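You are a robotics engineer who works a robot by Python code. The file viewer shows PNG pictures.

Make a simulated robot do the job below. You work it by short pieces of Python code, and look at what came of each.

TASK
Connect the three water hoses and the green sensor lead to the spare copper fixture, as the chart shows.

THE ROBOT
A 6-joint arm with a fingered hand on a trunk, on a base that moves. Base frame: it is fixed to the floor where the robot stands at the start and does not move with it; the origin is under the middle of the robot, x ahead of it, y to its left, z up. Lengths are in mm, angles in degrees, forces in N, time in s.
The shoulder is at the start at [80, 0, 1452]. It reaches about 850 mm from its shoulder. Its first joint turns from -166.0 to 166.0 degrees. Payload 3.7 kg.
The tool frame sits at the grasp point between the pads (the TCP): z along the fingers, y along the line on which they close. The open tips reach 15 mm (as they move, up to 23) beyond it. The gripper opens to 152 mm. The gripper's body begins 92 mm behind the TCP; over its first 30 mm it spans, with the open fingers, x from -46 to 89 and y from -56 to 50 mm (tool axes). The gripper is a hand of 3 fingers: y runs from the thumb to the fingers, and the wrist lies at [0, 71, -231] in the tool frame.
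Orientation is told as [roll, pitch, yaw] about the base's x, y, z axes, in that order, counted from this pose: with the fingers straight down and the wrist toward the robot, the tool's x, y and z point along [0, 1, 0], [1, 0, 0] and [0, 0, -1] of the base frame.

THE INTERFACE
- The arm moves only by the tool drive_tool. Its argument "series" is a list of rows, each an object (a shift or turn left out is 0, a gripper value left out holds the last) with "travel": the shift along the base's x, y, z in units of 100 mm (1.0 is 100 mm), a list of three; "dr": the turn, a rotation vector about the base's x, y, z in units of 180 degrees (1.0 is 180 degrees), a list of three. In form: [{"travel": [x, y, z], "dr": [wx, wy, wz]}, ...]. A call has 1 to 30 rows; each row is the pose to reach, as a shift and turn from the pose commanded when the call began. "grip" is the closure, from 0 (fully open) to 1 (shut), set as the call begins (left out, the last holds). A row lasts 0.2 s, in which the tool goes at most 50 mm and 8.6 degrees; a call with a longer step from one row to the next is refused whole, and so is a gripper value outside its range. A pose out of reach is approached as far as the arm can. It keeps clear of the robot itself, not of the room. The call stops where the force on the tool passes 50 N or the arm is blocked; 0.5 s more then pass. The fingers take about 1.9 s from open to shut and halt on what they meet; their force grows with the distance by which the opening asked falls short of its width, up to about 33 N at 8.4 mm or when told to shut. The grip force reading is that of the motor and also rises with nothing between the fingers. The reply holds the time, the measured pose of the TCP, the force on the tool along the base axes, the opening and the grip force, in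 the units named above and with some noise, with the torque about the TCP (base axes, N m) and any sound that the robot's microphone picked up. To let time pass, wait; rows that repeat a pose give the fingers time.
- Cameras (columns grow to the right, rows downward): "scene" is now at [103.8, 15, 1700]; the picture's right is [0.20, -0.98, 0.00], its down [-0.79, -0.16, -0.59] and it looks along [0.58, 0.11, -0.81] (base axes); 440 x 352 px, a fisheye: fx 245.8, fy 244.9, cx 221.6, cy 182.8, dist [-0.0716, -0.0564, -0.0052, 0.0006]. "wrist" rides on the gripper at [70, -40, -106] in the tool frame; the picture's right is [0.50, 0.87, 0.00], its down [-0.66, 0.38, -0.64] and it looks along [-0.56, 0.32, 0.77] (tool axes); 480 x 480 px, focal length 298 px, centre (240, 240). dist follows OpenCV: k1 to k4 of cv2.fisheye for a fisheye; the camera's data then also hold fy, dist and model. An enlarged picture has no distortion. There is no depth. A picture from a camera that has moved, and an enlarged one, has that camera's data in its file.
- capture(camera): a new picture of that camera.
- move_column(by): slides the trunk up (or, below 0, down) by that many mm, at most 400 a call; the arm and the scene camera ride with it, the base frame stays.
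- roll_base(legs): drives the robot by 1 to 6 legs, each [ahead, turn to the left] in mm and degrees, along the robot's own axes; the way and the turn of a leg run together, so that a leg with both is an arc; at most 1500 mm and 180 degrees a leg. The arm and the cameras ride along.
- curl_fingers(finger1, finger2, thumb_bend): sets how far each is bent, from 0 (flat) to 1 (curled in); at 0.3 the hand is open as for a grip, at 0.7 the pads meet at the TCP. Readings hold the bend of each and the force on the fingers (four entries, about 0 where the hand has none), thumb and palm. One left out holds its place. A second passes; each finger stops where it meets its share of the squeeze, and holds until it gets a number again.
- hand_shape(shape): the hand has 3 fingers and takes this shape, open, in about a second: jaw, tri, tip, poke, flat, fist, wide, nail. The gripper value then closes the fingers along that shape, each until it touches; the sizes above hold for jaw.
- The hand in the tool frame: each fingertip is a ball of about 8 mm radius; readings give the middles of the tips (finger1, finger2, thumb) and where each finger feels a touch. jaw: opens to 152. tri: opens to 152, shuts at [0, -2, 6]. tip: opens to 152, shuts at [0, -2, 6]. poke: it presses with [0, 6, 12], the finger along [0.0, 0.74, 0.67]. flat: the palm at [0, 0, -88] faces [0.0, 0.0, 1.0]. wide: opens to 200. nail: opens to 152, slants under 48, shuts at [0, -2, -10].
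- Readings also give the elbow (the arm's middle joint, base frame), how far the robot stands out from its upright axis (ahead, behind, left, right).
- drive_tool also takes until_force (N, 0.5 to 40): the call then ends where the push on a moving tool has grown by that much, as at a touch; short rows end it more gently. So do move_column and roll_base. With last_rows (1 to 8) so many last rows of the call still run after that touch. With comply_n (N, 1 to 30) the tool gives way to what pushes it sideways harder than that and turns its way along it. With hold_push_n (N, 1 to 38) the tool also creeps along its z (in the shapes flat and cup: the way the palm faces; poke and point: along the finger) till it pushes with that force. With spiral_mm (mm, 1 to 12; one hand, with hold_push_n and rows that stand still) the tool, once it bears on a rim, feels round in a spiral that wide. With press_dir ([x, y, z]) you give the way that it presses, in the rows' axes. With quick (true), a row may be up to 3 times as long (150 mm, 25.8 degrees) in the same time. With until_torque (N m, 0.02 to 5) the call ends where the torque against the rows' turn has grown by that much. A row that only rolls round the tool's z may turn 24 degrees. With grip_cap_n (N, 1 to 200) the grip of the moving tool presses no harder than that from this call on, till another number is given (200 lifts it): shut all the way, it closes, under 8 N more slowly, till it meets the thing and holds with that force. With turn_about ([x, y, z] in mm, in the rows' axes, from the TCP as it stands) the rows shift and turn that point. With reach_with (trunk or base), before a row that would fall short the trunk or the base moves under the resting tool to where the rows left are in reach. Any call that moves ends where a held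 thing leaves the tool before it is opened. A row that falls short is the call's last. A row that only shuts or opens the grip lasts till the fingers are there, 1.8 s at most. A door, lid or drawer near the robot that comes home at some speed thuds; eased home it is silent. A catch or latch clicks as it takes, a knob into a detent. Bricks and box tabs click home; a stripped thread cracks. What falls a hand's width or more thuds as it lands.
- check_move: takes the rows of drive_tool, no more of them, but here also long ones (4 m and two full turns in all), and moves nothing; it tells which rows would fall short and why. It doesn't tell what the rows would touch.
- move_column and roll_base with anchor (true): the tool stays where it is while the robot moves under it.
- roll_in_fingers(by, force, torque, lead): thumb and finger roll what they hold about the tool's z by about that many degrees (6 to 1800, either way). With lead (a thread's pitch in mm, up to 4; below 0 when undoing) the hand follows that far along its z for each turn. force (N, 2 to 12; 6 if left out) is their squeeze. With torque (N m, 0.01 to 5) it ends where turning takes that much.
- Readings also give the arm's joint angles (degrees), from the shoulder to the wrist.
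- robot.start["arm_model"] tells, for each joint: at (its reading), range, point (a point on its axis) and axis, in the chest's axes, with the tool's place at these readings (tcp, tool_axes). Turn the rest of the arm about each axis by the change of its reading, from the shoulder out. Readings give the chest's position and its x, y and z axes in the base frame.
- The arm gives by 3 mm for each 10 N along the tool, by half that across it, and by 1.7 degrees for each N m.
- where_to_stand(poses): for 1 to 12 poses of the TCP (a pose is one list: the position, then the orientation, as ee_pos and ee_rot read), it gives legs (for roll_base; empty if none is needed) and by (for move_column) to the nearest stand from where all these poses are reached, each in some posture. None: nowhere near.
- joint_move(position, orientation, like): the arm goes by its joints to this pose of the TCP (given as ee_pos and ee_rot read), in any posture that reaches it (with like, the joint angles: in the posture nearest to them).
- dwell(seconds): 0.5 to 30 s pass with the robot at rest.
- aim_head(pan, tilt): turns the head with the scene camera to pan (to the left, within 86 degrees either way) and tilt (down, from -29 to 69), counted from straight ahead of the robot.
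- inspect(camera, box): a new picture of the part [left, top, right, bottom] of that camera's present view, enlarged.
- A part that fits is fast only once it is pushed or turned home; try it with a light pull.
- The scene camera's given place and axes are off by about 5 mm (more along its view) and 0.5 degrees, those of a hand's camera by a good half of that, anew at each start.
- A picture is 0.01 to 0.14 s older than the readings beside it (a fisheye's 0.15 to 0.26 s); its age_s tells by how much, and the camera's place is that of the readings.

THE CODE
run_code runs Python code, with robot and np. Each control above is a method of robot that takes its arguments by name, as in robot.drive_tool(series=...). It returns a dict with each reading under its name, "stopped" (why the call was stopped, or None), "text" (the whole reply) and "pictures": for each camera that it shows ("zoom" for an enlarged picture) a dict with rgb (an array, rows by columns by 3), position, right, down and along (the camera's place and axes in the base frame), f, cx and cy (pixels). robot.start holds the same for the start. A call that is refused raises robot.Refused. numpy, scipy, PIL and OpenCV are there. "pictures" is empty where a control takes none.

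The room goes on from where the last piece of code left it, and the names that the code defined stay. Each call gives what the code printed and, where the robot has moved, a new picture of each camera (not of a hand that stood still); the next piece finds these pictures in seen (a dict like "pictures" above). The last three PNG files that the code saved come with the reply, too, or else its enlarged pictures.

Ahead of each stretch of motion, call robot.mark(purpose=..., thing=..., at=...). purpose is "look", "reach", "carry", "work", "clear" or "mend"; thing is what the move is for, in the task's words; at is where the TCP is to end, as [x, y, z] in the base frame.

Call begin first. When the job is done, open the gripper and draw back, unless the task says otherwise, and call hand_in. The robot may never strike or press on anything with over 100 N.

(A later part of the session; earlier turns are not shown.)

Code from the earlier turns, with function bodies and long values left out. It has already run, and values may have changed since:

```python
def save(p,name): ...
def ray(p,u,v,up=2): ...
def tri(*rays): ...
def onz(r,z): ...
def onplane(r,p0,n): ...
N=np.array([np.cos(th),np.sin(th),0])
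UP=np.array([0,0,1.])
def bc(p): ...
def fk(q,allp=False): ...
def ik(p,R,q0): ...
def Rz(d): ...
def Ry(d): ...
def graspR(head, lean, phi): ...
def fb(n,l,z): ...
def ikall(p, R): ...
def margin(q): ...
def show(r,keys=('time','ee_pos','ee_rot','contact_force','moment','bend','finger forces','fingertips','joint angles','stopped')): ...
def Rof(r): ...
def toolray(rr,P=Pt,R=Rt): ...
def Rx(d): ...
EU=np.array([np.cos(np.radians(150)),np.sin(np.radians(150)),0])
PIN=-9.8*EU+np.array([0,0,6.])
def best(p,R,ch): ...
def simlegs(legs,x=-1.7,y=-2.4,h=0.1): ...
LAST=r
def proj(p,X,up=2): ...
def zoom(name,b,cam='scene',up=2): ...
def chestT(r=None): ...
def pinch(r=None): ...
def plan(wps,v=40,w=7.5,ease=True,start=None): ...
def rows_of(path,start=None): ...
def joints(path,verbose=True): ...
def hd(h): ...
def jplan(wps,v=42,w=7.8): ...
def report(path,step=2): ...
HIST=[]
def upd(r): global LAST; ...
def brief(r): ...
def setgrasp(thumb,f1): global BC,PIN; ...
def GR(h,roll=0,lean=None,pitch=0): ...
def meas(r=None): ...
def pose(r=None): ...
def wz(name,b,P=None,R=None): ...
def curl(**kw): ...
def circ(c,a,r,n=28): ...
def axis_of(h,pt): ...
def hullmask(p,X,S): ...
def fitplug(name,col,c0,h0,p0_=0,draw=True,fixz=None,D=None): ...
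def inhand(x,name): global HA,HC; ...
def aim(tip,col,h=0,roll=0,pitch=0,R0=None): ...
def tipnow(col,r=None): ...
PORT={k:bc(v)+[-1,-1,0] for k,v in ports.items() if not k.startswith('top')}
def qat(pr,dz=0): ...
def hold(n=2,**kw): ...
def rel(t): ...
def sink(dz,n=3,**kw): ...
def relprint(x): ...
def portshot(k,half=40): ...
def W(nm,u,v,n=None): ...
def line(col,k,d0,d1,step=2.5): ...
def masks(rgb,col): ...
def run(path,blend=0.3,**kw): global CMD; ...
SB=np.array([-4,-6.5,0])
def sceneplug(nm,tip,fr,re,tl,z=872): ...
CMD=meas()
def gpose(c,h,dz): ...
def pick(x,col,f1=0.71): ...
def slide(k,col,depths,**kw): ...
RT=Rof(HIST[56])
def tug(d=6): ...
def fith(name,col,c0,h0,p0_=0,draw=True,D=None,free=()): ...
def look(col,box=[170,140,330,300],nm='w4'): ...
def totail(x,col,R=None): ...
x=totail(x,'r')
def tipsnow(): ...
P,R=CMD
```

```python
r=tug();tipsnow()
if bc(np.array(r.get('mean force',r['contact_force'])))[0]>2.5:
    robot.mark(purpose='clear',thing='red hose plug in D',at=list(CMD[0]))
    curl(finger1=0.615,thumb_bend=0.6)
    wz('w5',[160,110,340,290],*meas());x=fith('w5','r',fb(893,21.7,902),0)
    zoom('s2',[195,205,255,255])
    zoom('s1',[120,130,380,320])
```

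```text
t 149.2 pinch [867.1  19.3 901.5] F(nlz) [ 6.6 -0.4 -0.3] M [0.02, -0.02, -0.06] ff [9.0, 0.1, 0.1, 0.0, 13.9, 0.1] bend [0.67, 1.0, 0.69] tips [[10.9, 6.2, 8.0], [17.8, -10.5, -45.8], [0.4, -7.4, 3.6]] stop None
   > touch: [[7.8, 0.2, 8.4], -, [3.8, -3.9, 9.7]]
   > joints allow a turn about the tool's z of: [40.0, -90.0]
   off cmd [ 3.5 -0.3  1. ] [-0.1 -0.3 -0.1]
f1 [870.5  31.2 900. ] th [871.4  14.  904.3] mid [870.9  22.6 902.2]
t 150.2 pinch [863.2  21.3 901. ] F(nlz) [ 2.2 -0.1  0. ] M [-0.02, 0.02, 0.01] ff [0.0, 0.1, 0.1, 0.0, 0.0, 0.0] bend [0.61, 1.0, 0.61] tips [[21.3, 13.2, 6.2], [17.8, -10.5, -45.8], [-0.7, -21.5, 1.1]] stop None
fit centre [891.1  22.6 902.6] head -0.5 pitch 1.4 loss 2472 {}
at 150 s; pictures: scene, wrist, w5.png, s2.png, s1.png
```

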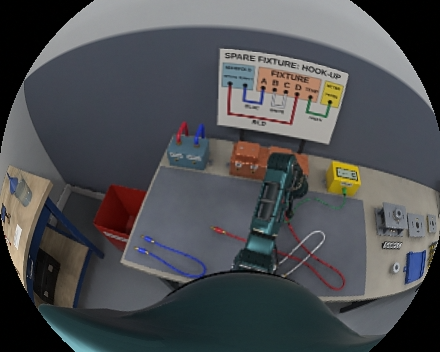

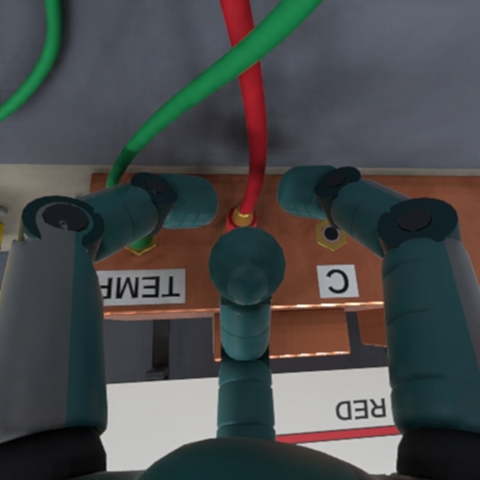

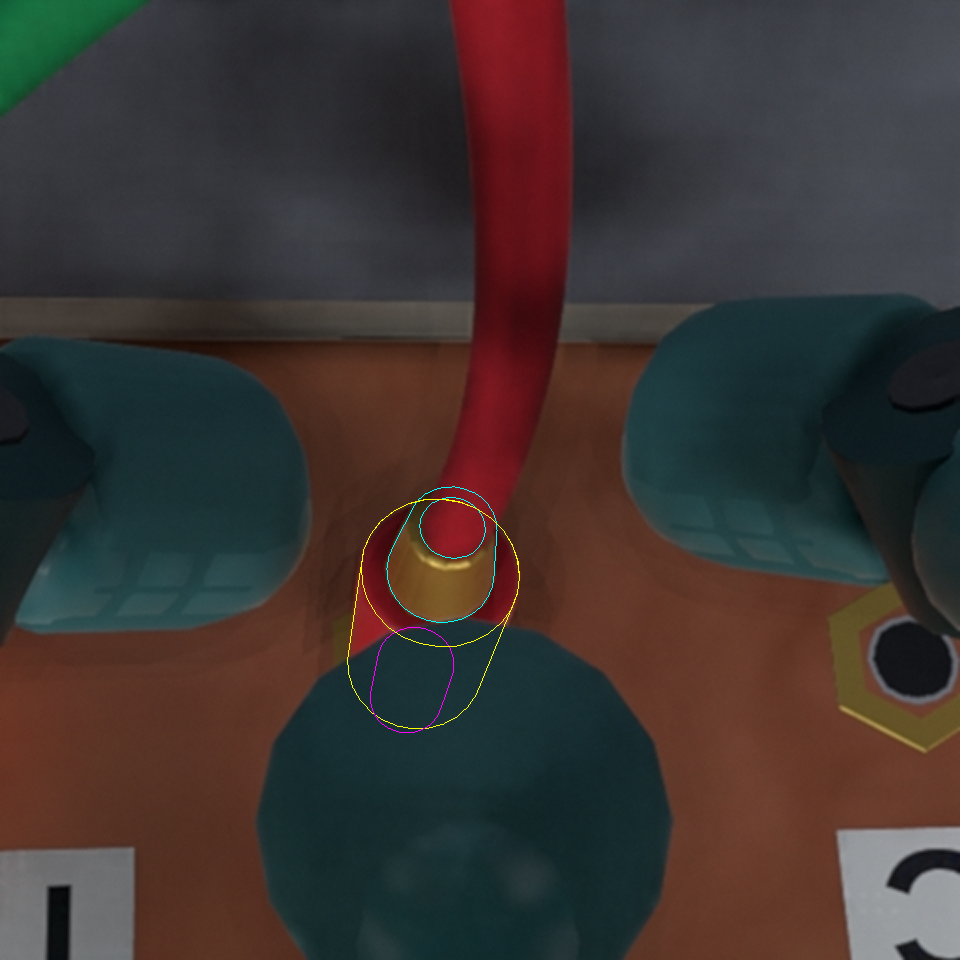

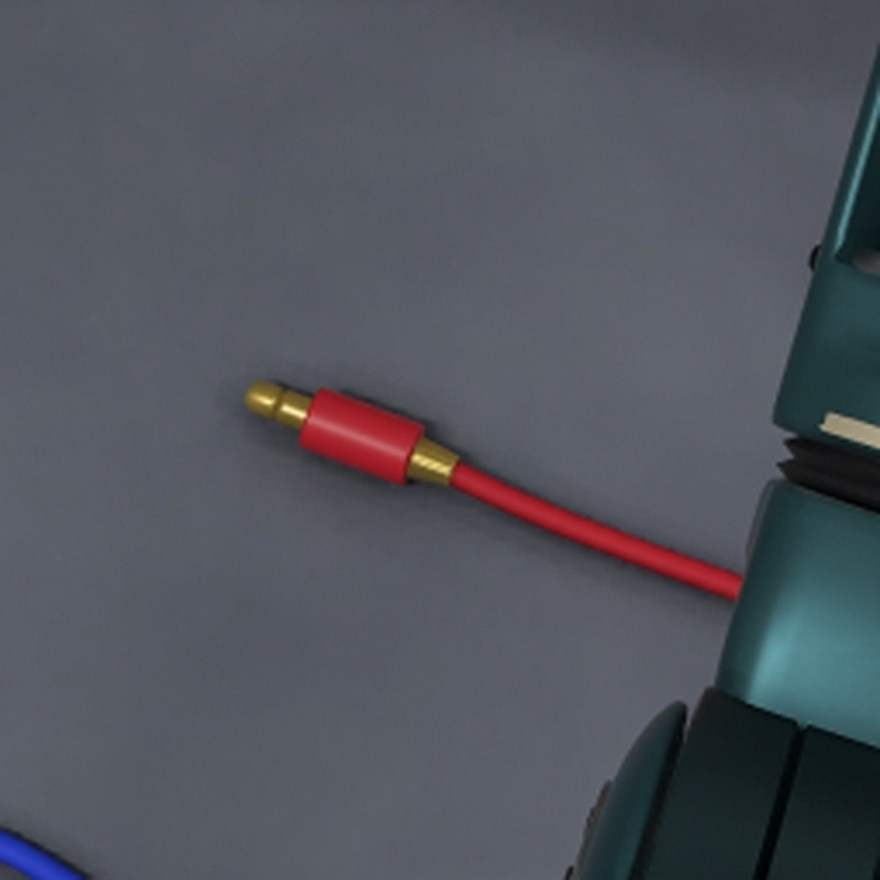

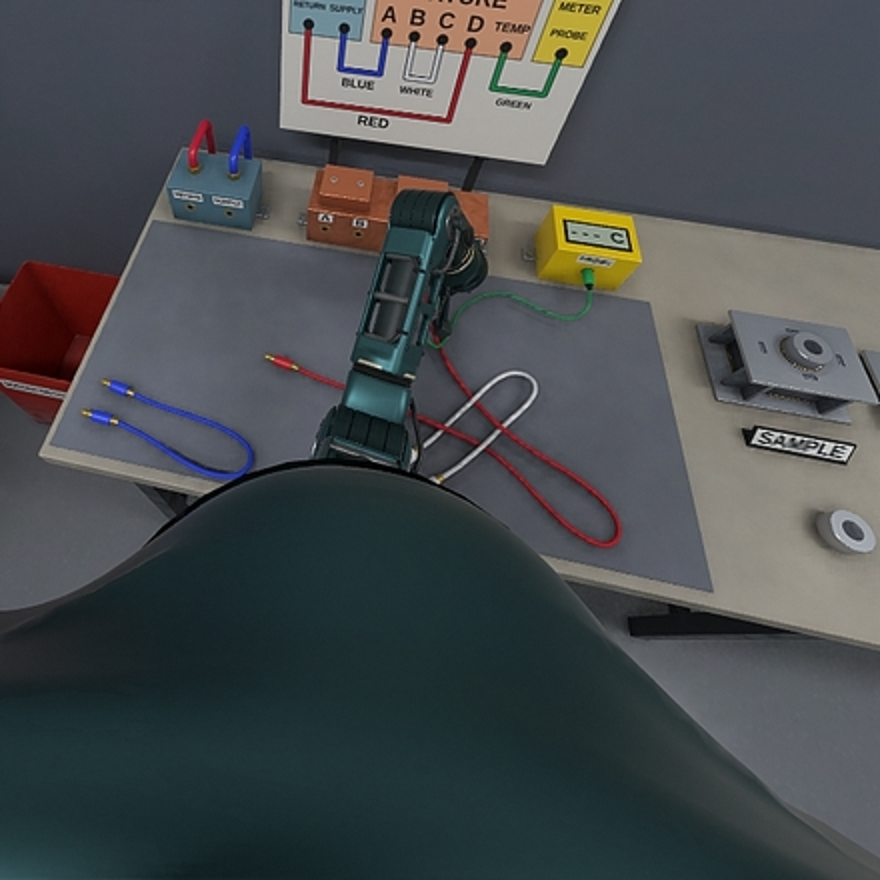

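```python
c,h=sceneplug('s2',(245,394),(310,414),(414,456),(454,473))
print('pick',qat(gpose(c,h,16)),qat(gpose(c,h,0)))
for k in ('RET','SUP','A','B','C'):
    pt=fb(*PORT[k])
    for dz in (0,-30,-60):
        print(k,dz,[qat((pt-N*d,R),dz) for d,R in ((24,GR(14,-4)),(24,GR(8,-4,pitch=-10)),(24,GR(10,3,pitch=-10)),(30,RT))])
zoom('s3',[160,125,220,180])
```

```text
[676.6 206.3 872. ] 79.7 [16.1 26.5 10.1]
pick [   5.    5.    0.  118.   12.  -97. -135.] [   5.    4.    0.  116.   12.  -94. -136.]
RET 0 [array([-34.,  44.,   0.,  56., -32., -95., -39.]), array([-33.,  59.,   0.,  29., -28., -94., -33.]), array([-30.,  53.,   0.,  41., -22., -97., -37.]), array([ -37.,   52.,    0.,   39.,  -32., -100.,  -20.])]
RET -30 [array([ -34.,   45.,    0.,   61.,  -32., -100.,  -42.]), array([ -33.,   57.,    0.,   39.,  -28., -102.,  -37.]), array([ -30.,   53.,    0.,   48.,  -22., -103.,  -40.]), array([ -37.,   52.,    0.,   47.,  -33., -106.,  -24.])]
RET -60 [array([ -34.,   46.,    0.,   65.,  -33., -104.,  -45.]), array([ -33.,   57.,    0.,   45.,  -29., -107.,  -40.]), array([ -30.,   54.,    0.,   52.,  -23., -108.,  -42.]), array([ -37.,   53.,    0.,   52.,  -34., -110.,  -27.])]
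SUP 0 [array([-27.,  36.,   0.,  71., -31., -98., -48.]), array([ -27.,   46.,    0.,   55.,  -29., -104.,  -45.]), array([ -24.,   44.,    0.,   60.,  -22., -103.,  -47.]), array([ -31.,   42.,    0.,   61.,  -34., -106.,  -31.])]
SUP -30 [array([ -27.,   38.,    0.,   75.,  -32., -102.,  -51.]), array([ -27.,   47.,    0.,   60.,  -30., -109.,  -48.]), array([ -24.,   45.,    0.,   64.,  -23., -108.,  -49.]), array([ -31.,   43.,    0.,   66.,  -35., -111.,  -35.])]
SUP -60 [array([ -27.,   39.,    0.,   79.,  -32., -107.,  -54.]), array([ -27.,   49.,    0.,   64.,  -31., -113.,  -50.]), array([ -24.,   47.,    0.,   68.,  -24., -113.,  -51.]), array([ -31.,   44.,    0.,   70.,  -37., -115.,  -38.])]
A 0 [array([ -9.,  27.,   0.,  88., -26., -96., -67.]), array([ -10.,   35.,    0.,   77.,  -29., -105.,  -65.]), array([  -6.,   35.,    0.,   77.,  -21., -105.,  -66.]), array([ -13.,   30.,    0.,   84.,  -34., -105.,  -52.])]
A -30 [array([  -9.,   29.,    0.,   92.,  -27., -101.,  -70.]), array([ -10.,   37.,    0.,   80.,  -30., -109.,  -68.]), array([  -6.,   37.,    0.,   81.,  -22., -110.,  -68.]), array([ -13.,   31.,    0.,   88.,  -35., -110.,  -55.])]
A -60 [array([  -9.,   31.,    0.,   95.,  -27., -105.,  -73.]), array([ -10.,   39.,    0.,   83.,  -31., -114.,  -70.]), array([  -6.,   39.,    0.,   84.,  -23., -114.,  -70.]), array([ -13.,   33.,    0.,   91.,  -36., -114.,  -59.])]
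B 0 [array([ -1.,  26.,   0.,  89., -24., -93., -74.]), array([  -3.,   34.,    0.,   79.,  -28., -103.,  -71.]), array([   0.,   35.,    0.,   78.,  -20., -103.,  -72.]), array([  -6.,   28.,    0.,   87.,  -33., -103.,  -58.])]
B -30 [array([ -1.,  28.,   0.,  93., -24., -99., -76.]), array([  -3.,   36.,    0.,   83.,  -29., -108.,  -73.]), array([   0.,   36.,    0.,   82.,  -21., -108.,  -74.]), array([  -6.,   30.,    0.,   91.,  -34., -107.,  -61.])]
B -60 [array([  -1.,   30.,    0.,   96.,  -25., -104.,  -78.]), array([  -3.,   38.,    0.,   86.,  -30., -112.,  -76.]), array([   0.,   38.,    0.,   85.,  -22., -113.,  -76.]), array([  -6.,   32.,    0.,   94.,  -35., -112.,  -65.])]
C 0 [array([  6.,  26.,   0.,  89., -21., -91., -80.]), array([   4.,   34.,    0.,   79.,  -26., -100.,  -76.]), array([   7.,   35.,    0.,   77.,  -19., -100.,  -78.]), array([  1.,  27.,   0.,  88., -31., -99., -64.])]
C -30 [array([  6.,  28.,   0.,  93., -21., -96., -82.]), array([   4.,   36.,    0.,   83.,  -27., -105.,  -79.]), array([   7.,   37.,    0.,   81.,  -19., -105.,  -80.]), array([   1.,   29.,    0.,   92.,  -32., -104.,  -67.])]
C -60 [array([   6.,   30.,    0.,   96.,  -21., -101.,  -84.]), array([   4.,   38.,    0.,   86.,  -28., -109.,  -81.]), array([   7.,   39.,    0.,   84.,  -20., -110.,  -82.]), array([   1.,   31.,    0.,   95.,  -32., -109.,  -70.])]
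at 150 s; pictures: s3.png
```

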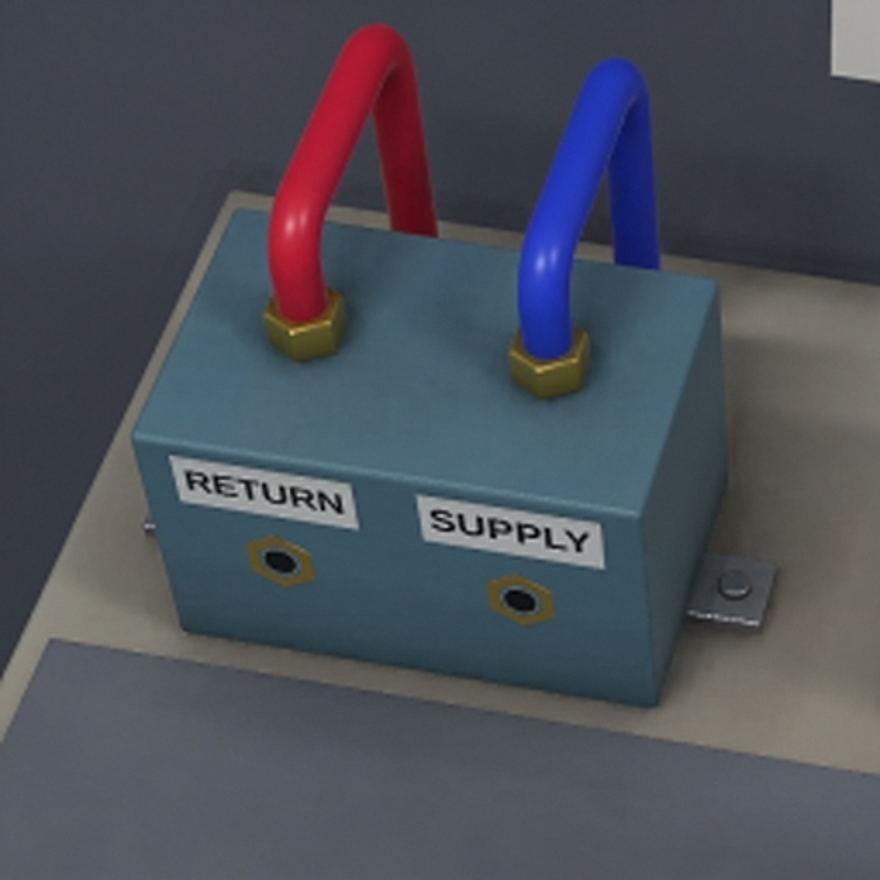

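```python
for k,(u,v) in dict(RET=(280,561),SUP=(519,600)).items():
    print(k,bc(onz(ray('s3',u,v),902))+SB)
def reach(c,h,col,mid,thing):
    P,R=CMD;p=P+R@PIN
    path=plan([(p+UP*30-N*5,R)]+mid+[(gpose(c,h,42)[0],GR(h-4)),gpose(c,h,16)],v=45,w=8)
    joints(path)
    robot.mark(purpose='reach',thing=thing,at=list(path[-1][0]))
    r=run(path)
    wz('w3',[170,100,330,260]);x=fith('w3',col,c,h);relprint(x);return x
x=reach(c,h,'r',[(fb(785,95,948),GR(38))],'red hose plug')
```

```text
RET [907.  415.8 902. ]
SUP [906.9 348.1 902. ]
rows 13 min margin 8.9 max step [3. 4. 0. 5. 5. 3. 7.] end [   5.    5.    0.  118.   12.  -97. -135.]
t 153.2 pinch [674.6 202.5 888.2] F(nlz) [ 0.3 -0.2 -0.1] M [-0.01, 0.0, -0.04] ff [0.0, 0.0, 0.0, 0.1, 0.1, 0.1] bend [0.61, 1.0, 0.61] tips [[21.3, 13.2, 6.2], [17.8, -10.5, -45.8], [-0.6, -20.6, 0.6]] stop None
   > joints allow a turn about the tool's z of: [30.0, -30.0]
   off cmd [-1.7  0.7 -0.7] [ 0.1  0.4 -0.1]
fit centre [678.4 208.5 871.4] head 78.7 pitch 0.9 loss 4248 {}
tips rel plug [array([-10.9,  23.9,  17.2]), array([-44.3,  -8.6,  50.1]), array([ -7. , -16.6,  16.9])]
at 153 s; pictures: scene, wrist, w3.png
```

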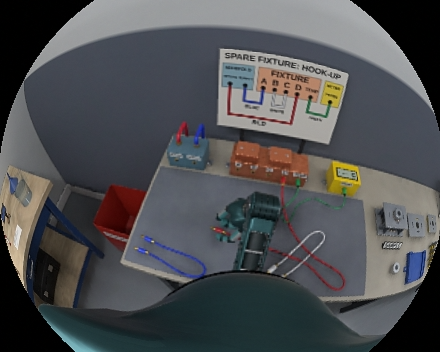

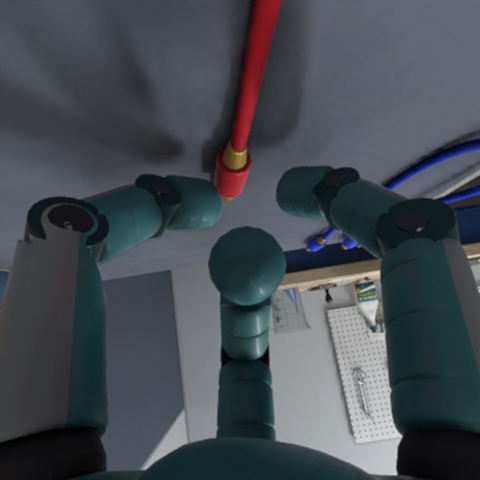

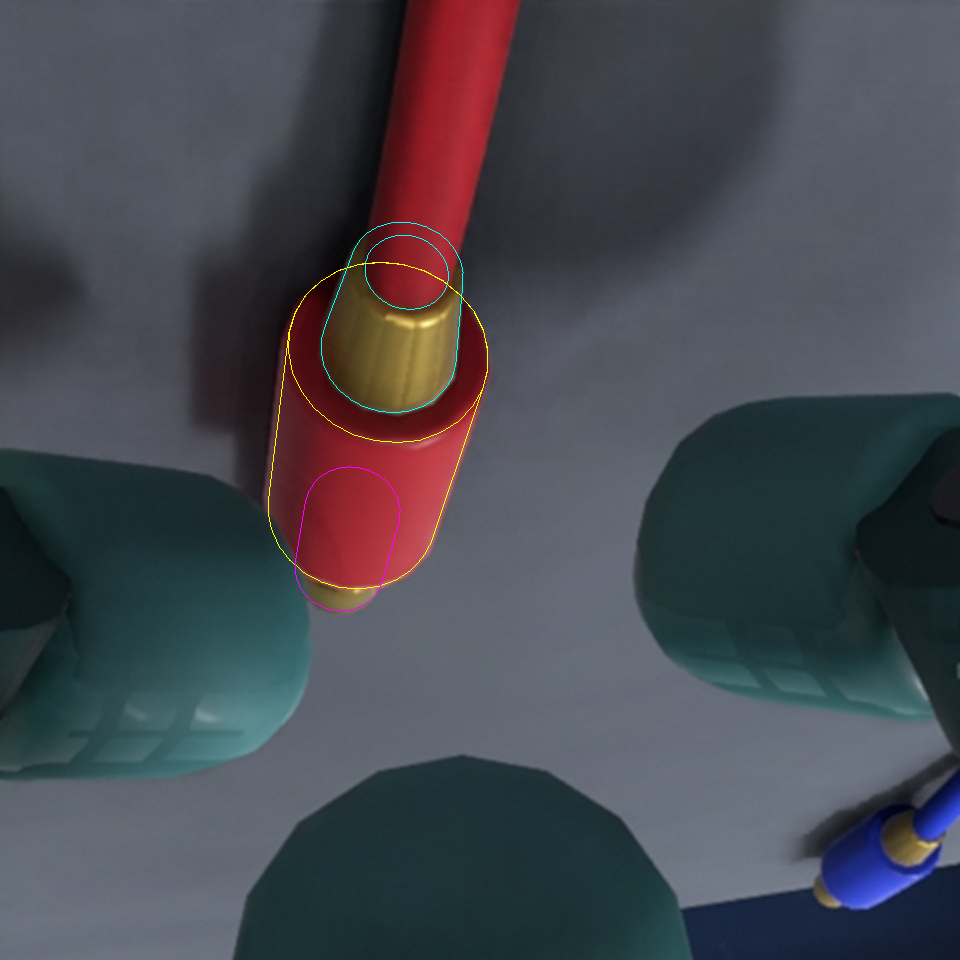

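```python
def grab(x,col,back=2,h=None):
    x=x.copy()
    if h is not None: x[3]=h
    y=x.copy();y[:3]-=hd(x[3])*back;y[:3]+=hd(x[3]+90)*1.5
    pick(y,col);r=curl(finger1=0.71,thumb_bend=0.615)
    wz('w4',[170,120,330,280]);x=fith('w4',col,x[:3]+hd(x[3]-90)*4,x[3]-12);relprint(x);inhand(x,'w4');return x
x=grab(x,'r',h=79)
```

```text
t 154.9 pinch [676.  203.4 873.1] F(nlz) [ 0.2 -0.7  0.1] M [0.02, 0.02, 0.04] ff [0.4, 0.0, 0.0, 0.0, 0.1, 0.1] bend [0.61, 1.0, 0.61] tips [[22.8, 13.3, 6.7], [17.8, -10.5, -45.8], [-0.6, -20.6, 0.6]] stop stopped in row 5: the force on the tool changed by as much as was asked; the commanded pose now lies on the row's line, as far along as the tool got
   > touch: [[24.0, 7.0, 14.8], -, -]
   > joints allow a turn about the tool's z of: [30.0, -30.0]
   > stopped in row 5: the force on the tool changed by as much as was asked; the commanded pose now lies on the row's line, as far along as the tool got
   off cmd [-0.1  1.1  3.1] [-0.4  0.1  0.1]
t 156.2 pinch [675.6 203.3 873.2] F(nlz) [ 0.1 -0.1  0.2] M [-0.01, -0.01, 0.01] ff [5.6, 0.0, 0.0, 0.0, 5.9, 0.0] bend [0.72, 1.0, 0.58] tips [[4.6, 2.2, 2.3], [17.8, -10.5, -45.8], [0.0, -22.7, -1.1]] stop None
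   > touch: [[2.9, -4.0, 3.7], -, [1.9, -17.8, 0.2]]
t 157.5 pinch [676.2 201.7 875. ] F(nlz) [0.3 0.2 1.7] M [-0.1, -0.2, -0.07] ff [0.0, 0.0, 0.0, 0.1, 13.6, 0.0] bend [0.72, 1.0, 0.64] tips [[3.6, 1.7, 4.1], [17.8, -10.5, -45.8], [-0.4, -7.5, -7.8]] stop None
   > touch: [-, -, [2.5, -18.5, -4.6]]
fit centre [698.4 328.2 873.5] head 51.9 pitch -188.4 loss 0 {}
tips rel plug [array([108.7,  53.1,   3.9]), array([144.8,  84.1,  32.6]), array([110.1,  66.6,  11.3])]
in hand: off [126.7   1.6   1.2] yaw 152.8 pitch 8.0
at 158 s; pictures: scene, wrist, w4.png
```

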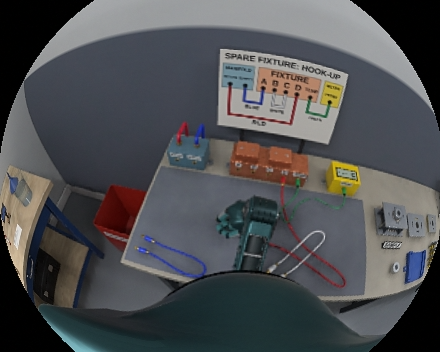

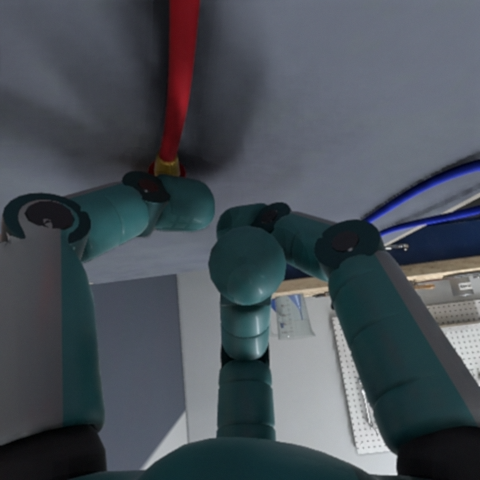

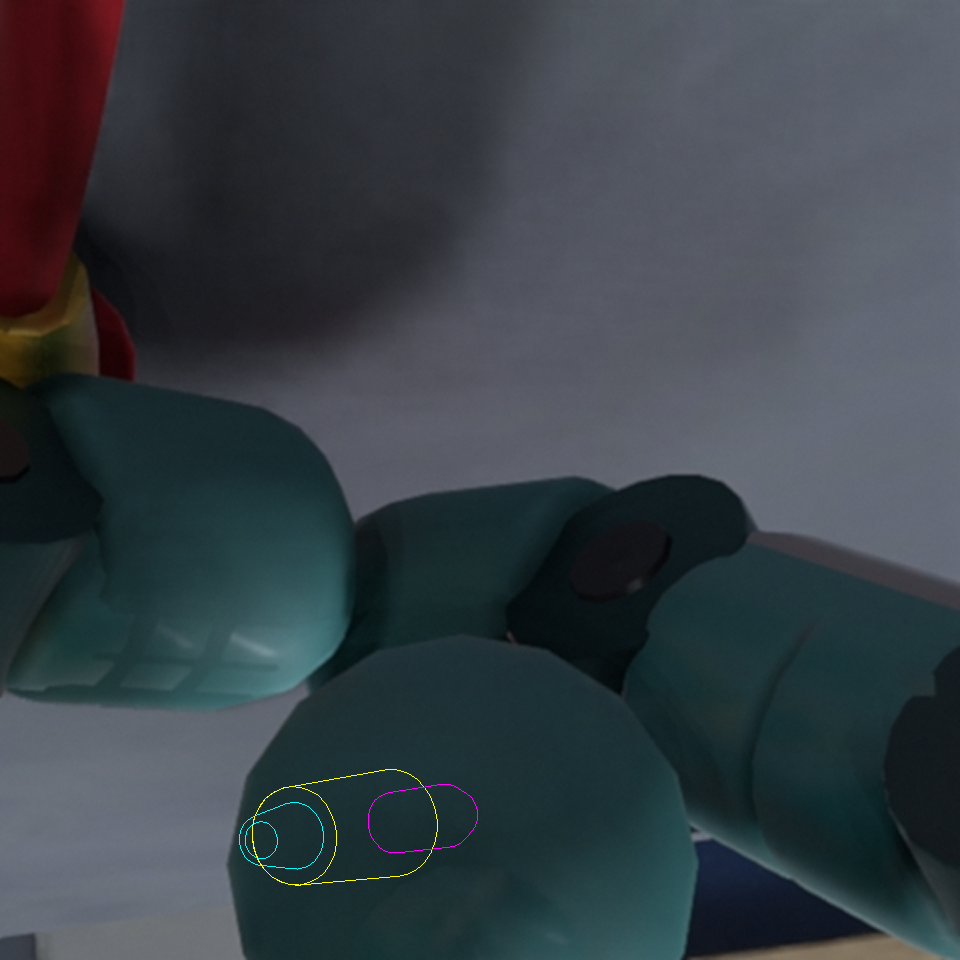

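```python
import re
def touches(r):
    m=re.search(r'touch: (.*)',r['text'])
    if not m: return [None]*3
    return eval(m.group(1).replace('-,','None,').replace(', -]',', None]'))
for i,r in enumerate(HIST):
    if i>62 and 'bend' in r:
        P,R=meas(r);pp=P+R@PIN
        if pp[2]<890:
            a=R@BC@EU if False else None
            Rg=R@GR(0).T;ax=Rg@N;ax[2]=0;ax/=np.linalg.norm(ax);lf=np.cross(UP,ax)
            f=lambda t: None if t is None else np.array([(P+R@np.array(t)-pp)@ax,(P+R@np.array(t)-pp)@lf,(P+R@np.array(t))[2]]).round(1)
            T=touches(r)
            print(i,r['time'],'z %.1f'%pp[2],r['bend'],r['finger forces'][0],r['finger forces'][4],'f1',f(r['fingertips'][0]),f(T[0]),'th',f(r['fingertips'][2]),f(T[2]),r['contact_force'])
print(LAST['text'])
zoom('s2',[200,200,260,250])
```

```text
63 107.3 z 888.5 [0.61, 1.0, 0.61] 0.1 0.0 f1 [ -4.7  23.2 888. ] None th [ -1.2 -18.3 887. ] None [0.3, 0.4, 0.0]
64 109.0 z 873.9 [0.61, 1.0, 0.61] 0.4 0.0 f1 [ -4.7  23.2 873.4] [ -1.   20.5 862.9] th [ -1.3 -17.2 873.9] None [0.1, 0.6, 1.2]
65 109.8 z 873.5 [0.66, 1.0, 0.61] 0.0 0.1 f1 [  1.9  13.8 873. ] None th [ -1.4 -18.2 872.3] None [-0.3, -0.7, 1.5]
66 110.9 z 873.6 [0.71, 1.0, 0.6] 11.5 12.0 f1 [  3.9   6.8 876.7] [  2.8   1.3 875.3] th [ -2.8 -17.2 875.3] [ -0.8 -11.8 873.1] [-0.6, 0.1, 0.5]
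76 129.3 z 887.6 [0.61, 1.0, 0.61] 0.1 0.1 f1 [ -6.  24. 887.] None th [ -0.8 -17.7 886.2] None [-0.3, 0.8, -0.3]
77 131.0 z 872.7 [0.61, 1.0, 0.6] 0.8 0.0 f1 [ -4.8  23.  872.4] [ -2.6  22.3 862.8] th [ -2.2 -16.9 874.4] None [0.0, 0.8, 0.9]
78 132.0 z 872.4 [0.66, 1.0, 0.62] 0.1 0.0 f1 [  1.3  14.7 872.4] None th [ -1.5 -17.2 871.4] None [0.1, 0.3, -0.5]
79 133.1 z 872.4 [0.72, 1.0, 0.59] 9.9 10.4 f1 [  4.9   4.2 876.7] [  4.   -0.2 875.3] th [ -2.6 -18.8 872.8] [ -0.5 -14.  872.8] [-0.3, 0.5, -0.4]
90 153.2 z 888.2 [0.61, 1.0, 0.61] 0.0 0.1 f1 [ -3.9  22.7 888.2] None th [ -0.6 -17.8 887.7] None [0.3, -0.1, -0.1]
91 154.9 z 873.1 [0.61, 1.0, 0.61] 0.4 0.1 f1 [ -4.7  23.6 871.9] [ -2.9  20.3 862.3] th [ -0.6 -17.8 872.6] None [0.3, -0.7, 0.1]
92 156.2 z 873.2 [0.72, 1.0, 0.58] 5.6 5.9 f1 [  3.3   4.5 878.7] [  3.6  -1.3 875.7] th [ -2.6 -19.6 873. ] [ -1.9 -14.3 873.2] [0.5, -1.4, 0.3]
93 157.5 z 875.0 [0.72, 1.0, 0.64] 0.0 13.6 f1 [  5.    4.  879.3] None th [ -1.6  -8.  886.7] [ -5.3 -15.5 878.3] [-0.2, -3.2, 7.8]
time: 157.5
ee_pos: [628.7, 325.3, 883.4]
ee_rot: [-28.7, -24.4, 160.1]
contact_force: [-0.2, -3.2, 7.8]
mean force: [0.25, 0.26, 1.66]
moment: [-0.1, -0.2, -0.07]
gripper_width: 1.0
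grasp_force: 6.4
shape: fingers
bend: [0.72, 1.0, 0.64]
finger forces: [0.0, 0.0, 0.0, 0.1, 13.6, 0.0]
fingertips: [[3.6, 1.7, 4.1], [17.8, -10.5, -45.8], [-0.4, -7.5, -7.8]]
touch: [-, -, [2.5, -18.5, -4.6]]
joint angles: [4.7, 3.7, 0.0, 117.0, 11.2, -94.2, -134.7]
elbow: [367.8, 190.8, 992.1]
trunk travel left (down, up): [-692.0, 148.0]
robot x, y, heading: [232.8, 169.3, 11.1]
stands out: [479.0, 268.0, 304.0, 304.0]
chest position: [232.0, 166.8, 1331.1]
chest axes: [[0.9817, 0.1906, 0.0003], [-0.1906, 0.9817, 0.0002], [-0.0003, -0.0002, 1.0]]
head pan, tilt: [11.3, 54.0]
at 158 s; pictures: s2.png
```

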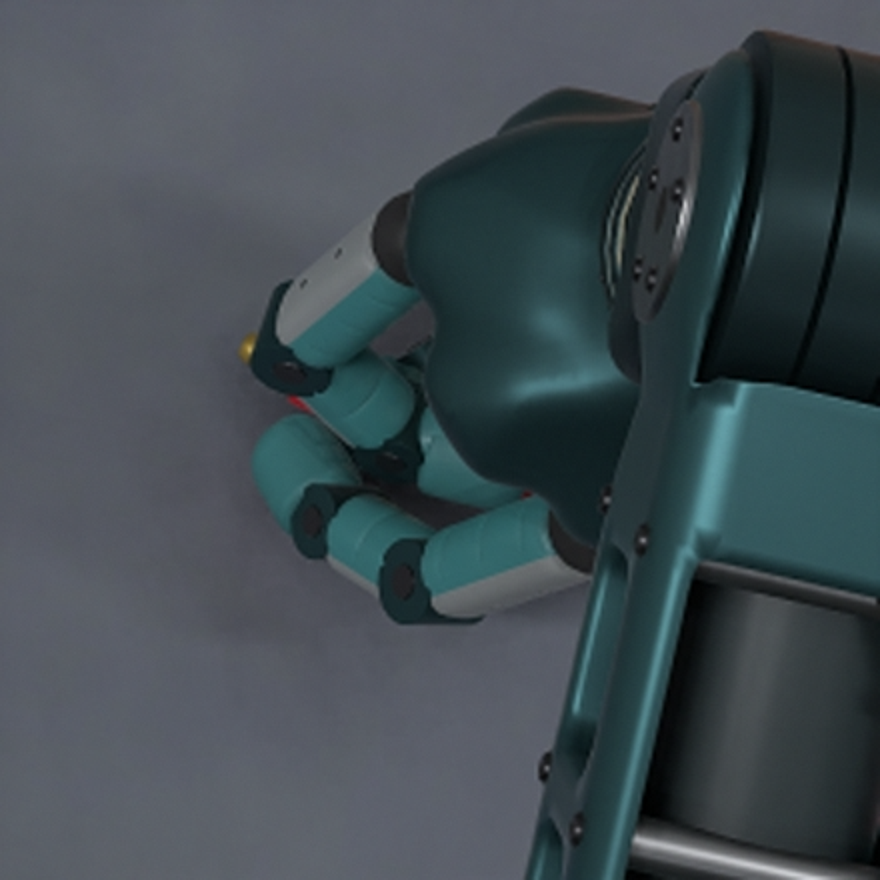

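```python
P,R=CMD
robot.mark(purpose='mend',thing='red hose plug',at=list(P+UP*17))
r=run([(P+UP*d,R) for d in (4,9,14,17)])
curl(finger1=0.615,thumb_bend=0.595)
wz('w3',[130,90,310,270]);x=fith('w3','r',fb(693,206,872),72);relprint(x)
zoom('s2',[200,200,260,250])
```

```text
t 159.3 pinch [674.4 203.6 889.6] F(nlz) [ 0.4 -0.5 -1.2] M [0.0, 0.03, 0.01] ff [0.1, 0.0, 0.0, 0.0, 0.0, 0.0] bend [0.76, 1.0, 0.63] tips [[-4.5, -2.4, -1.0], [17.8, -10.5, -45.8], [-0.7, -19.3, 1.3]] stop None
   > joints allow a turn about the tool's z of: [30.0, -30.0]
   off cmd [-1.6  0.2 -0.5] [ 0.1 -0.2  0. ]
t 160.3 pinch [674.3 203.6 889.4] F(nlz) [ 0.1 -0.4 -0.1] M [0.04, -0.01, 0.03] ff [0.0, 0.0, 0.0, 0.0, 0.0, 0.0] bend [0.62, 1.0, 0.6] tips [[21.1, 12.0, 6.0], [17.8, -10.5, -45.8], [0.4, -23.2, 0.7]] stop None
fit centre [699.6 201.7 872.7] head 76.3 pitch 1.1 loss 2972 {}
tips rel plug [array([-8.9, 45.1, 16.8]), array([-40.5,  12.9,  50.2]), array([-4.8,  4.2, 15.2])]
at 160 s; pictures: scene, wrist, w3.png, s2.png
```

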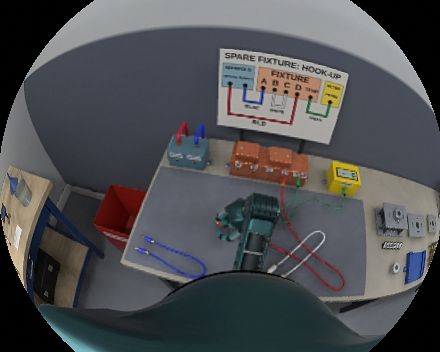

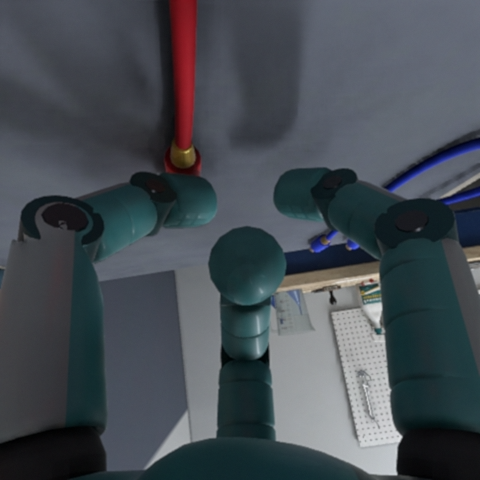

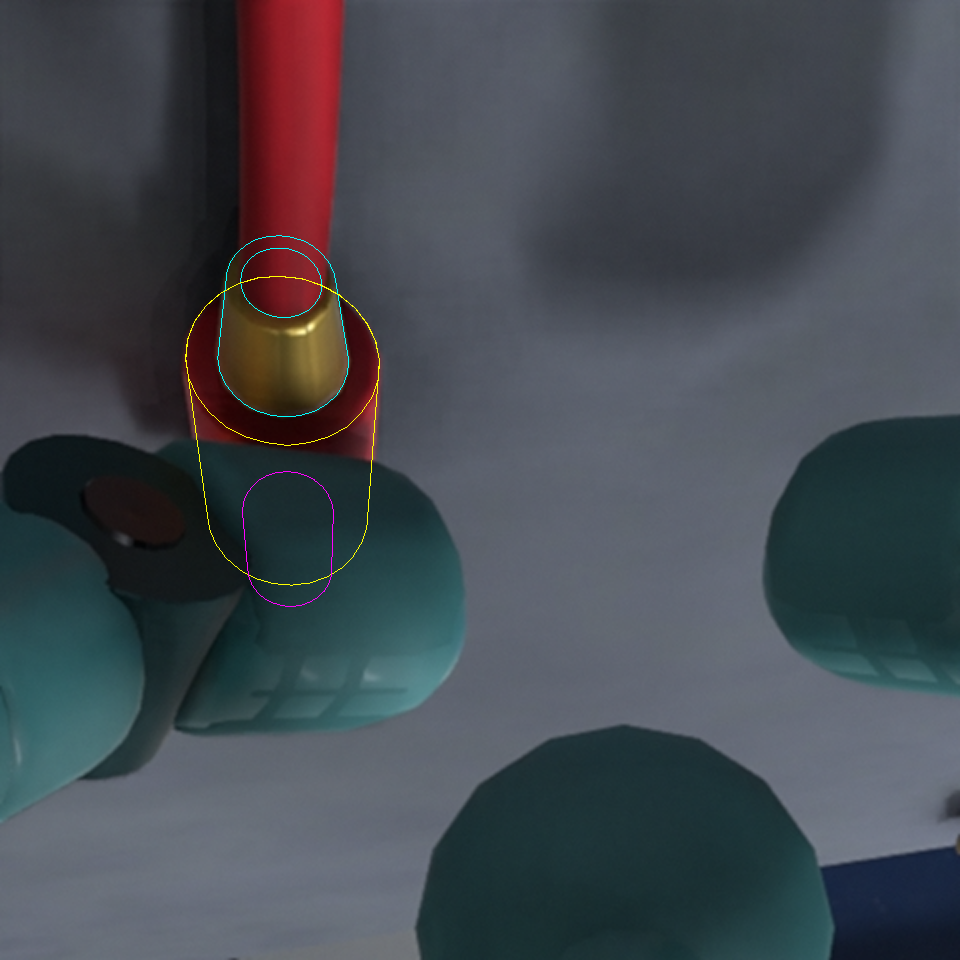

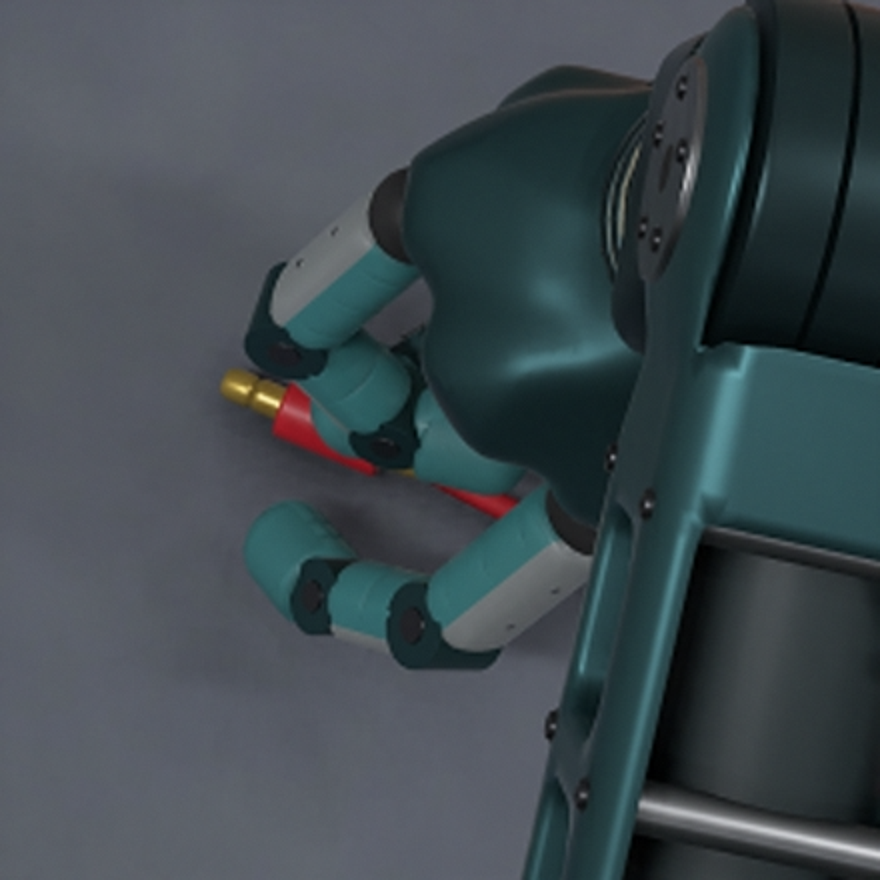

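```python
def grab(x,col,h=None,back=1,side=1,f1=0.707,th=0.613):
    x=x.copy()
    if h is not None: x[3]=h
    t,R=gpose(x[:3]-hd(x[3])*back+hd(x[3]+90)*side,x[3],0)
    p=pinch()
    if np.linalg.norm((t-p)[:2])>6:
        pa=plan([(t+[0,0,14],R)],v=12,w=5,ease=False)
        run(pa)
    r=run(plan([(t+[0,0,6],R),(t+[0,0,-3],R)],v=4,w=4,ease=False),until_force=2)
    r=curl(finger1=f1,thumb_bend=th)
    if r['finger forces'][0]<1 and r['bend'][0]<0.69: r=curl(finger1=f1,thumb_bend=th)
    wz('w4',[170,120,330,280]);x=fith('w4',col,x[:3]+hd(x[3]-90)*4,x[3]-12);relprint(x);inhand(x,'w4');return x
print(bc(onz(ray('s2',222,383),872))+SB-bc(hd(77))*29)
robot.mark(purpose='mend',thing='red hose plug',at=list(gpose(x[:3],77,0)[0]-GR(77)@PIN))
x=grab(x,'r',h=77)
```

```text
[697.1 200.8 872. ]
t 161.1 pinch [697.5 196.2 887.7] F(nlz) [-0.3 -0.2 -0.7] M [-0.01, 0.03, -0.03] ff [0.1, 0.0, 0.1, 0.0, 0.0, 0.1] bend [0.61, 1.0, 0.6] tips [[22.2, 13.0, 5.6], [17.8, -10.5, -45.8], [0.4, -23.2, 0.7]] stop None
   > joints allow a turn about the tool's z of: [30.0, -40.0]
   off cmd [-0.4 -0.3  0.8] [0.2 0.1 0.3]
t 162.8 pinch [698.6 196.  874.3] F(nlz) [-0.1 -0.3  0.6] M [0.01, -0.01, 0.0] ff [0.3, 0.0, 0.0, 0.0, 0.1, 0.0] bend [0.61, 1.0, 0.59] tips [[22.2, 13.0, 5.6], [17.8, -10.5, -45.8], [0.0, -20.4, -2.1]] stop stopped in row 5: the force on the tool changed by as much as was asked; the commanded pose now lies on the row's line, as far along as the tool got
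   > joints allow a turn about the tool's z of: [40.0, -30.0]
   > stopped in row 5: the force on the tool changed by as much as was asked; the commanded pose now lies on the row's line, as far along as the tool got
   off cmd [ 0.8 -0.5  4.4] [ 0.2  0.1 -0.2]
t 164.1 pinch [698.5 195.9 874.2] F(nlz) [-0.3 -0.3  0.5] M [0.03, 0.0, 0.03] ff [4.4, 0.0, 0.0, 0.0, 4.6, 0.1] bend [0.69, 1.0, 0.6] tips [[6.8, 3.7, 7.1], [17.8, -10.5, -45.8], [0.0, -20.4, -2.1]] stop None
   > touch: [[5.7, -1.8, 5.9], -, [2.9, -15.1, 2.5]]
fit centre [704.7 199.3 876.2] head 62.8 pitch 0.7 loss 4377 {}
tips rel plug [array([-2.9, 12.6, -0.4]), array([-40.3, -14.3,  30.7]), array([ -3.8, -14. ,  -0.4])]
in hand: off [ 4.6 -5.2  1.9] yaw -14.0 pitch 0.6
at 165 s; pictures: scene, wrist, w4.png
```

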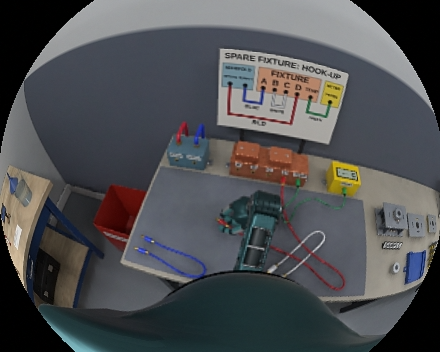

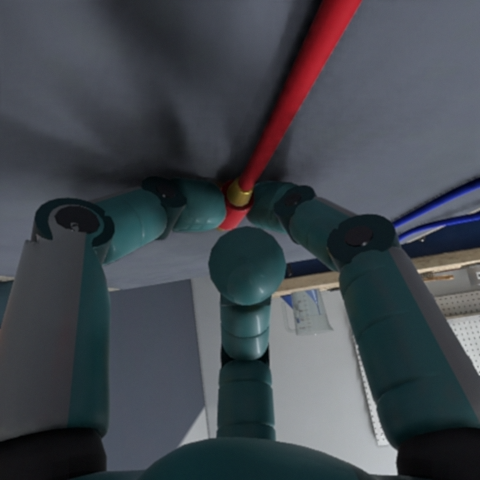

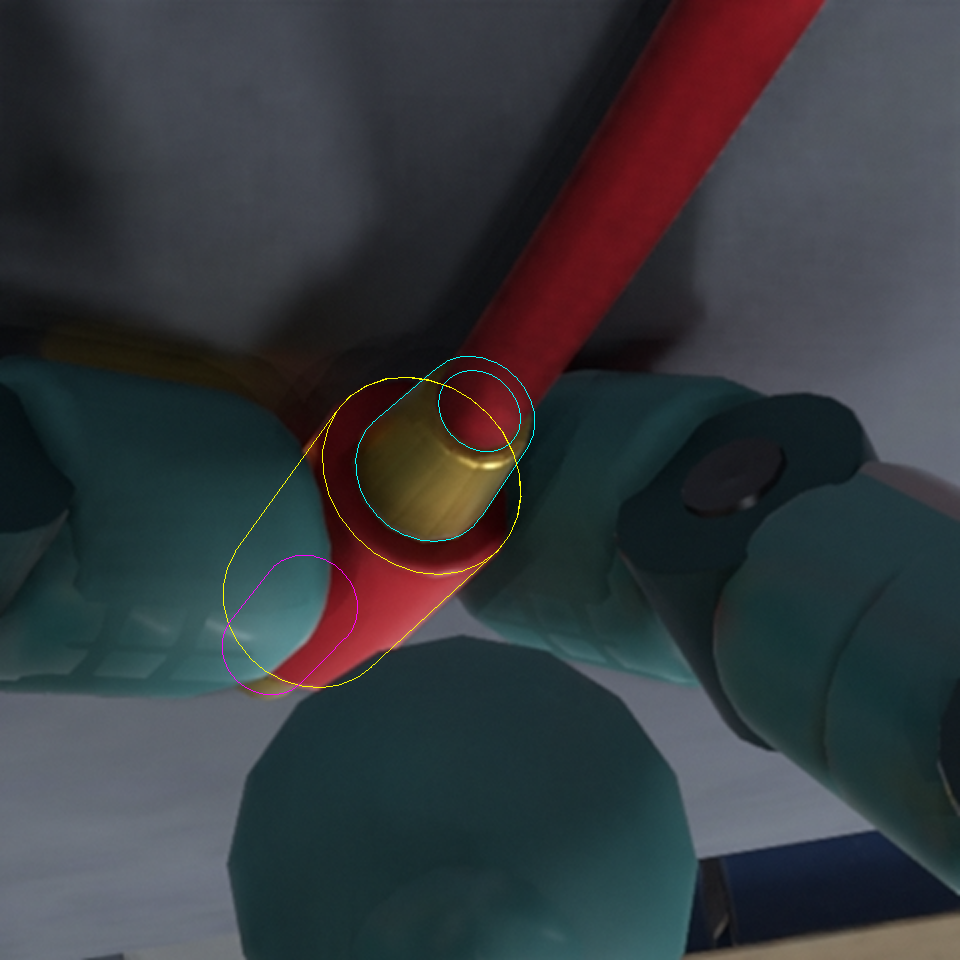

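```python
r=curl(finger1=0.715)
wz('w4',[170,120,330,280]);x=fith('w4','r',x[:3],x[3]);relprint(x);inhand(x,'w4')
```

```text
t 166.1 pinch [698.5 195.4 874.5] F(nlz) [-0.   0.1  0.1] M [-0.02, 0.02, -0.01] ff [9.4, 0.1, 0.0, 0.0, 8.4, 0.0] bend [0.66, 1.0, 0.64] tips [[12.0, 6.9, 8.8], [17.8, -10.5, -45.8], [0.1, -15.3, 1.6]] stop None
   > touch: [[9.8, 2.0, 9.9], -, [4.0, -11.7, 6.8]]
fit centre [699.9 202.5 872.4] head 77.6 pitch -0.6 loss 3796 {}
tips rel plug [array([-3.6, 13.2,  1.1]), array([-45.4,  -8.8,  34.5]), array([ -5.7, -12.9,   2.6])]
in hand: off [ 6.5  0.2 -1.9] yaw 0.7 pitch -0.8
at 167 s; pictures: scene, wrist, w4.png
```

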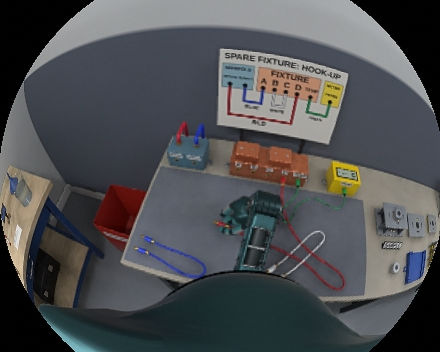

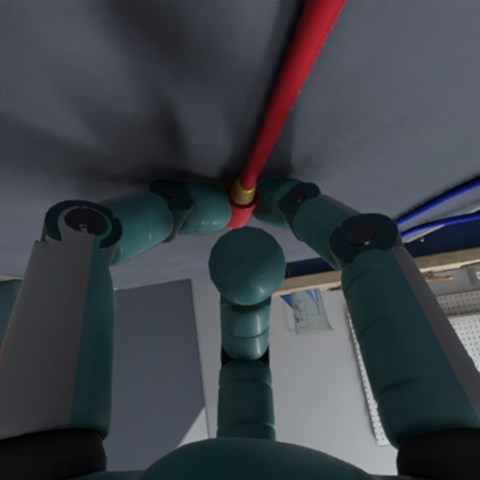

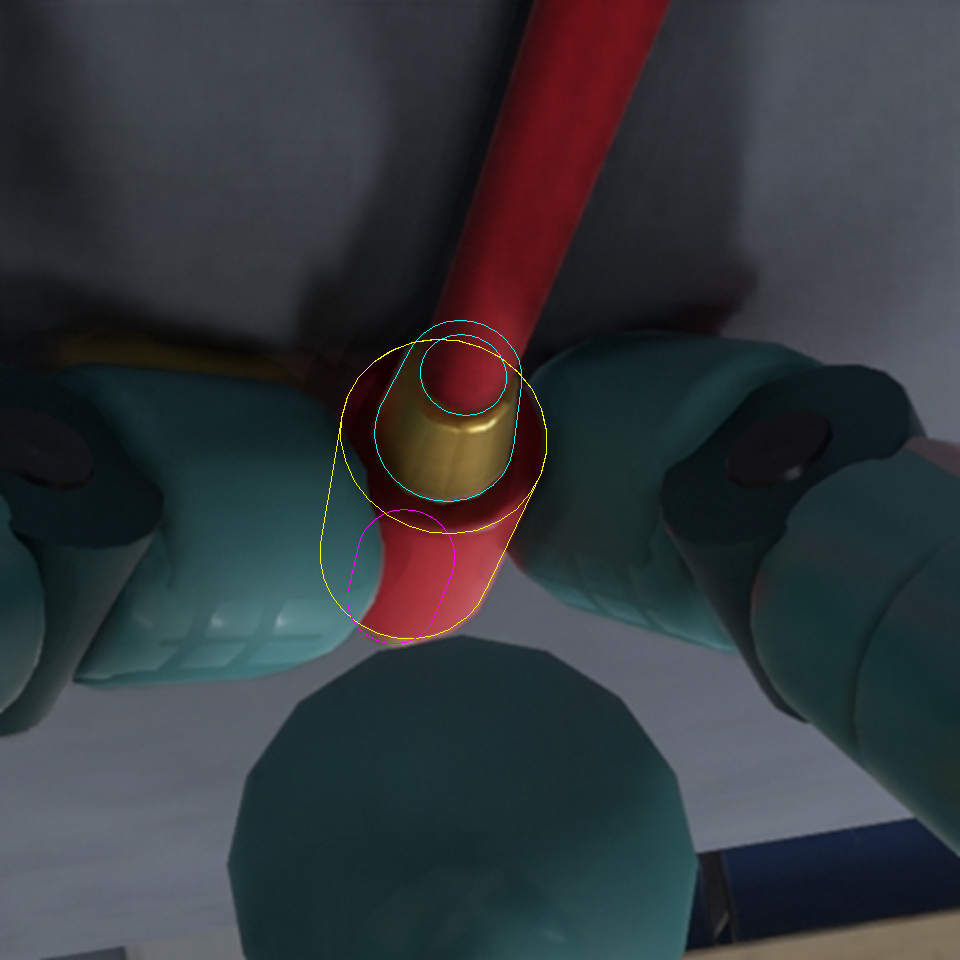

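```python
PORT['RET']=np.array([906.5,415.8,902]);PORT['SUP']=np.array([906.5,348.1,902])
P,R=CMD;p=P+R@PIN
end=aim(fb(*PORT['RET'])-N*12,'r',roll=0)
print(bc(end[0]),qat(end),qat((end[0]+N*24,end[1])),qat((end[0]+N*24,GR(0,0,pitch=-10))))
path=plan([(p+UP*12+hd(77)*12,R),(fb(735,320,900),GR(66)),(fb(785,435,905),GR(42)),(fb(825,448,905),GR(18)),end],v=26,w=6)
joints(path);report(path)
print(robot.check_move(series=rows_of(path))['text'][:300])
```

```text
[858.4 415.7 903.9] [ -37.   41.    0.   62.  -30. -104.  -24.] [-35.  46.   0.  52. -29. -99. -23.] [-32.  58.   0.  31. -23. -97. -25.]
rows 19 min margin 11.0 max step [5. 3. 0. 5. 4. 1. 8.] end [ -37.   41.    0.   62.  -30. -104.  -24.]
[700.5 204.1 884.1] cam [693.   80.4 929.9]
[713.5 252.4 894.9] cam [696.1 129.8 940.9]
[728.8 301.5 898.9] cam [701.9 180.6 945.1]
[745.5 350.1 901.7] cam [703.5 233.7 947.9]
[764.  398.2 903.8] cam [705.6 289.  950.1]
[786.2 435.9 905. ] cam [708.1 339.9 951.3]
[805.3 446.2 905. ] cam [709.1 368.4 951.3]
[826.  447.8 905. ] cam [715.8 391.4 951.2]
[847.1 431.1 904.4] cam [727.2 398.6 949.5]
[858.4 415.7 903.9] cam [735.5 396.3 948.4]
[858.4 415.7 903.9] cam [735.5 396.3 948.4]
every row is in reach
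fingertips at the last pose, as now bent (base frame): [[771.0, 576.0, 902.0], [731.0, 548.0, 935.0], [772.0, 551.0, 903.0]]
at 167 s; pictures: scene, wrist
```

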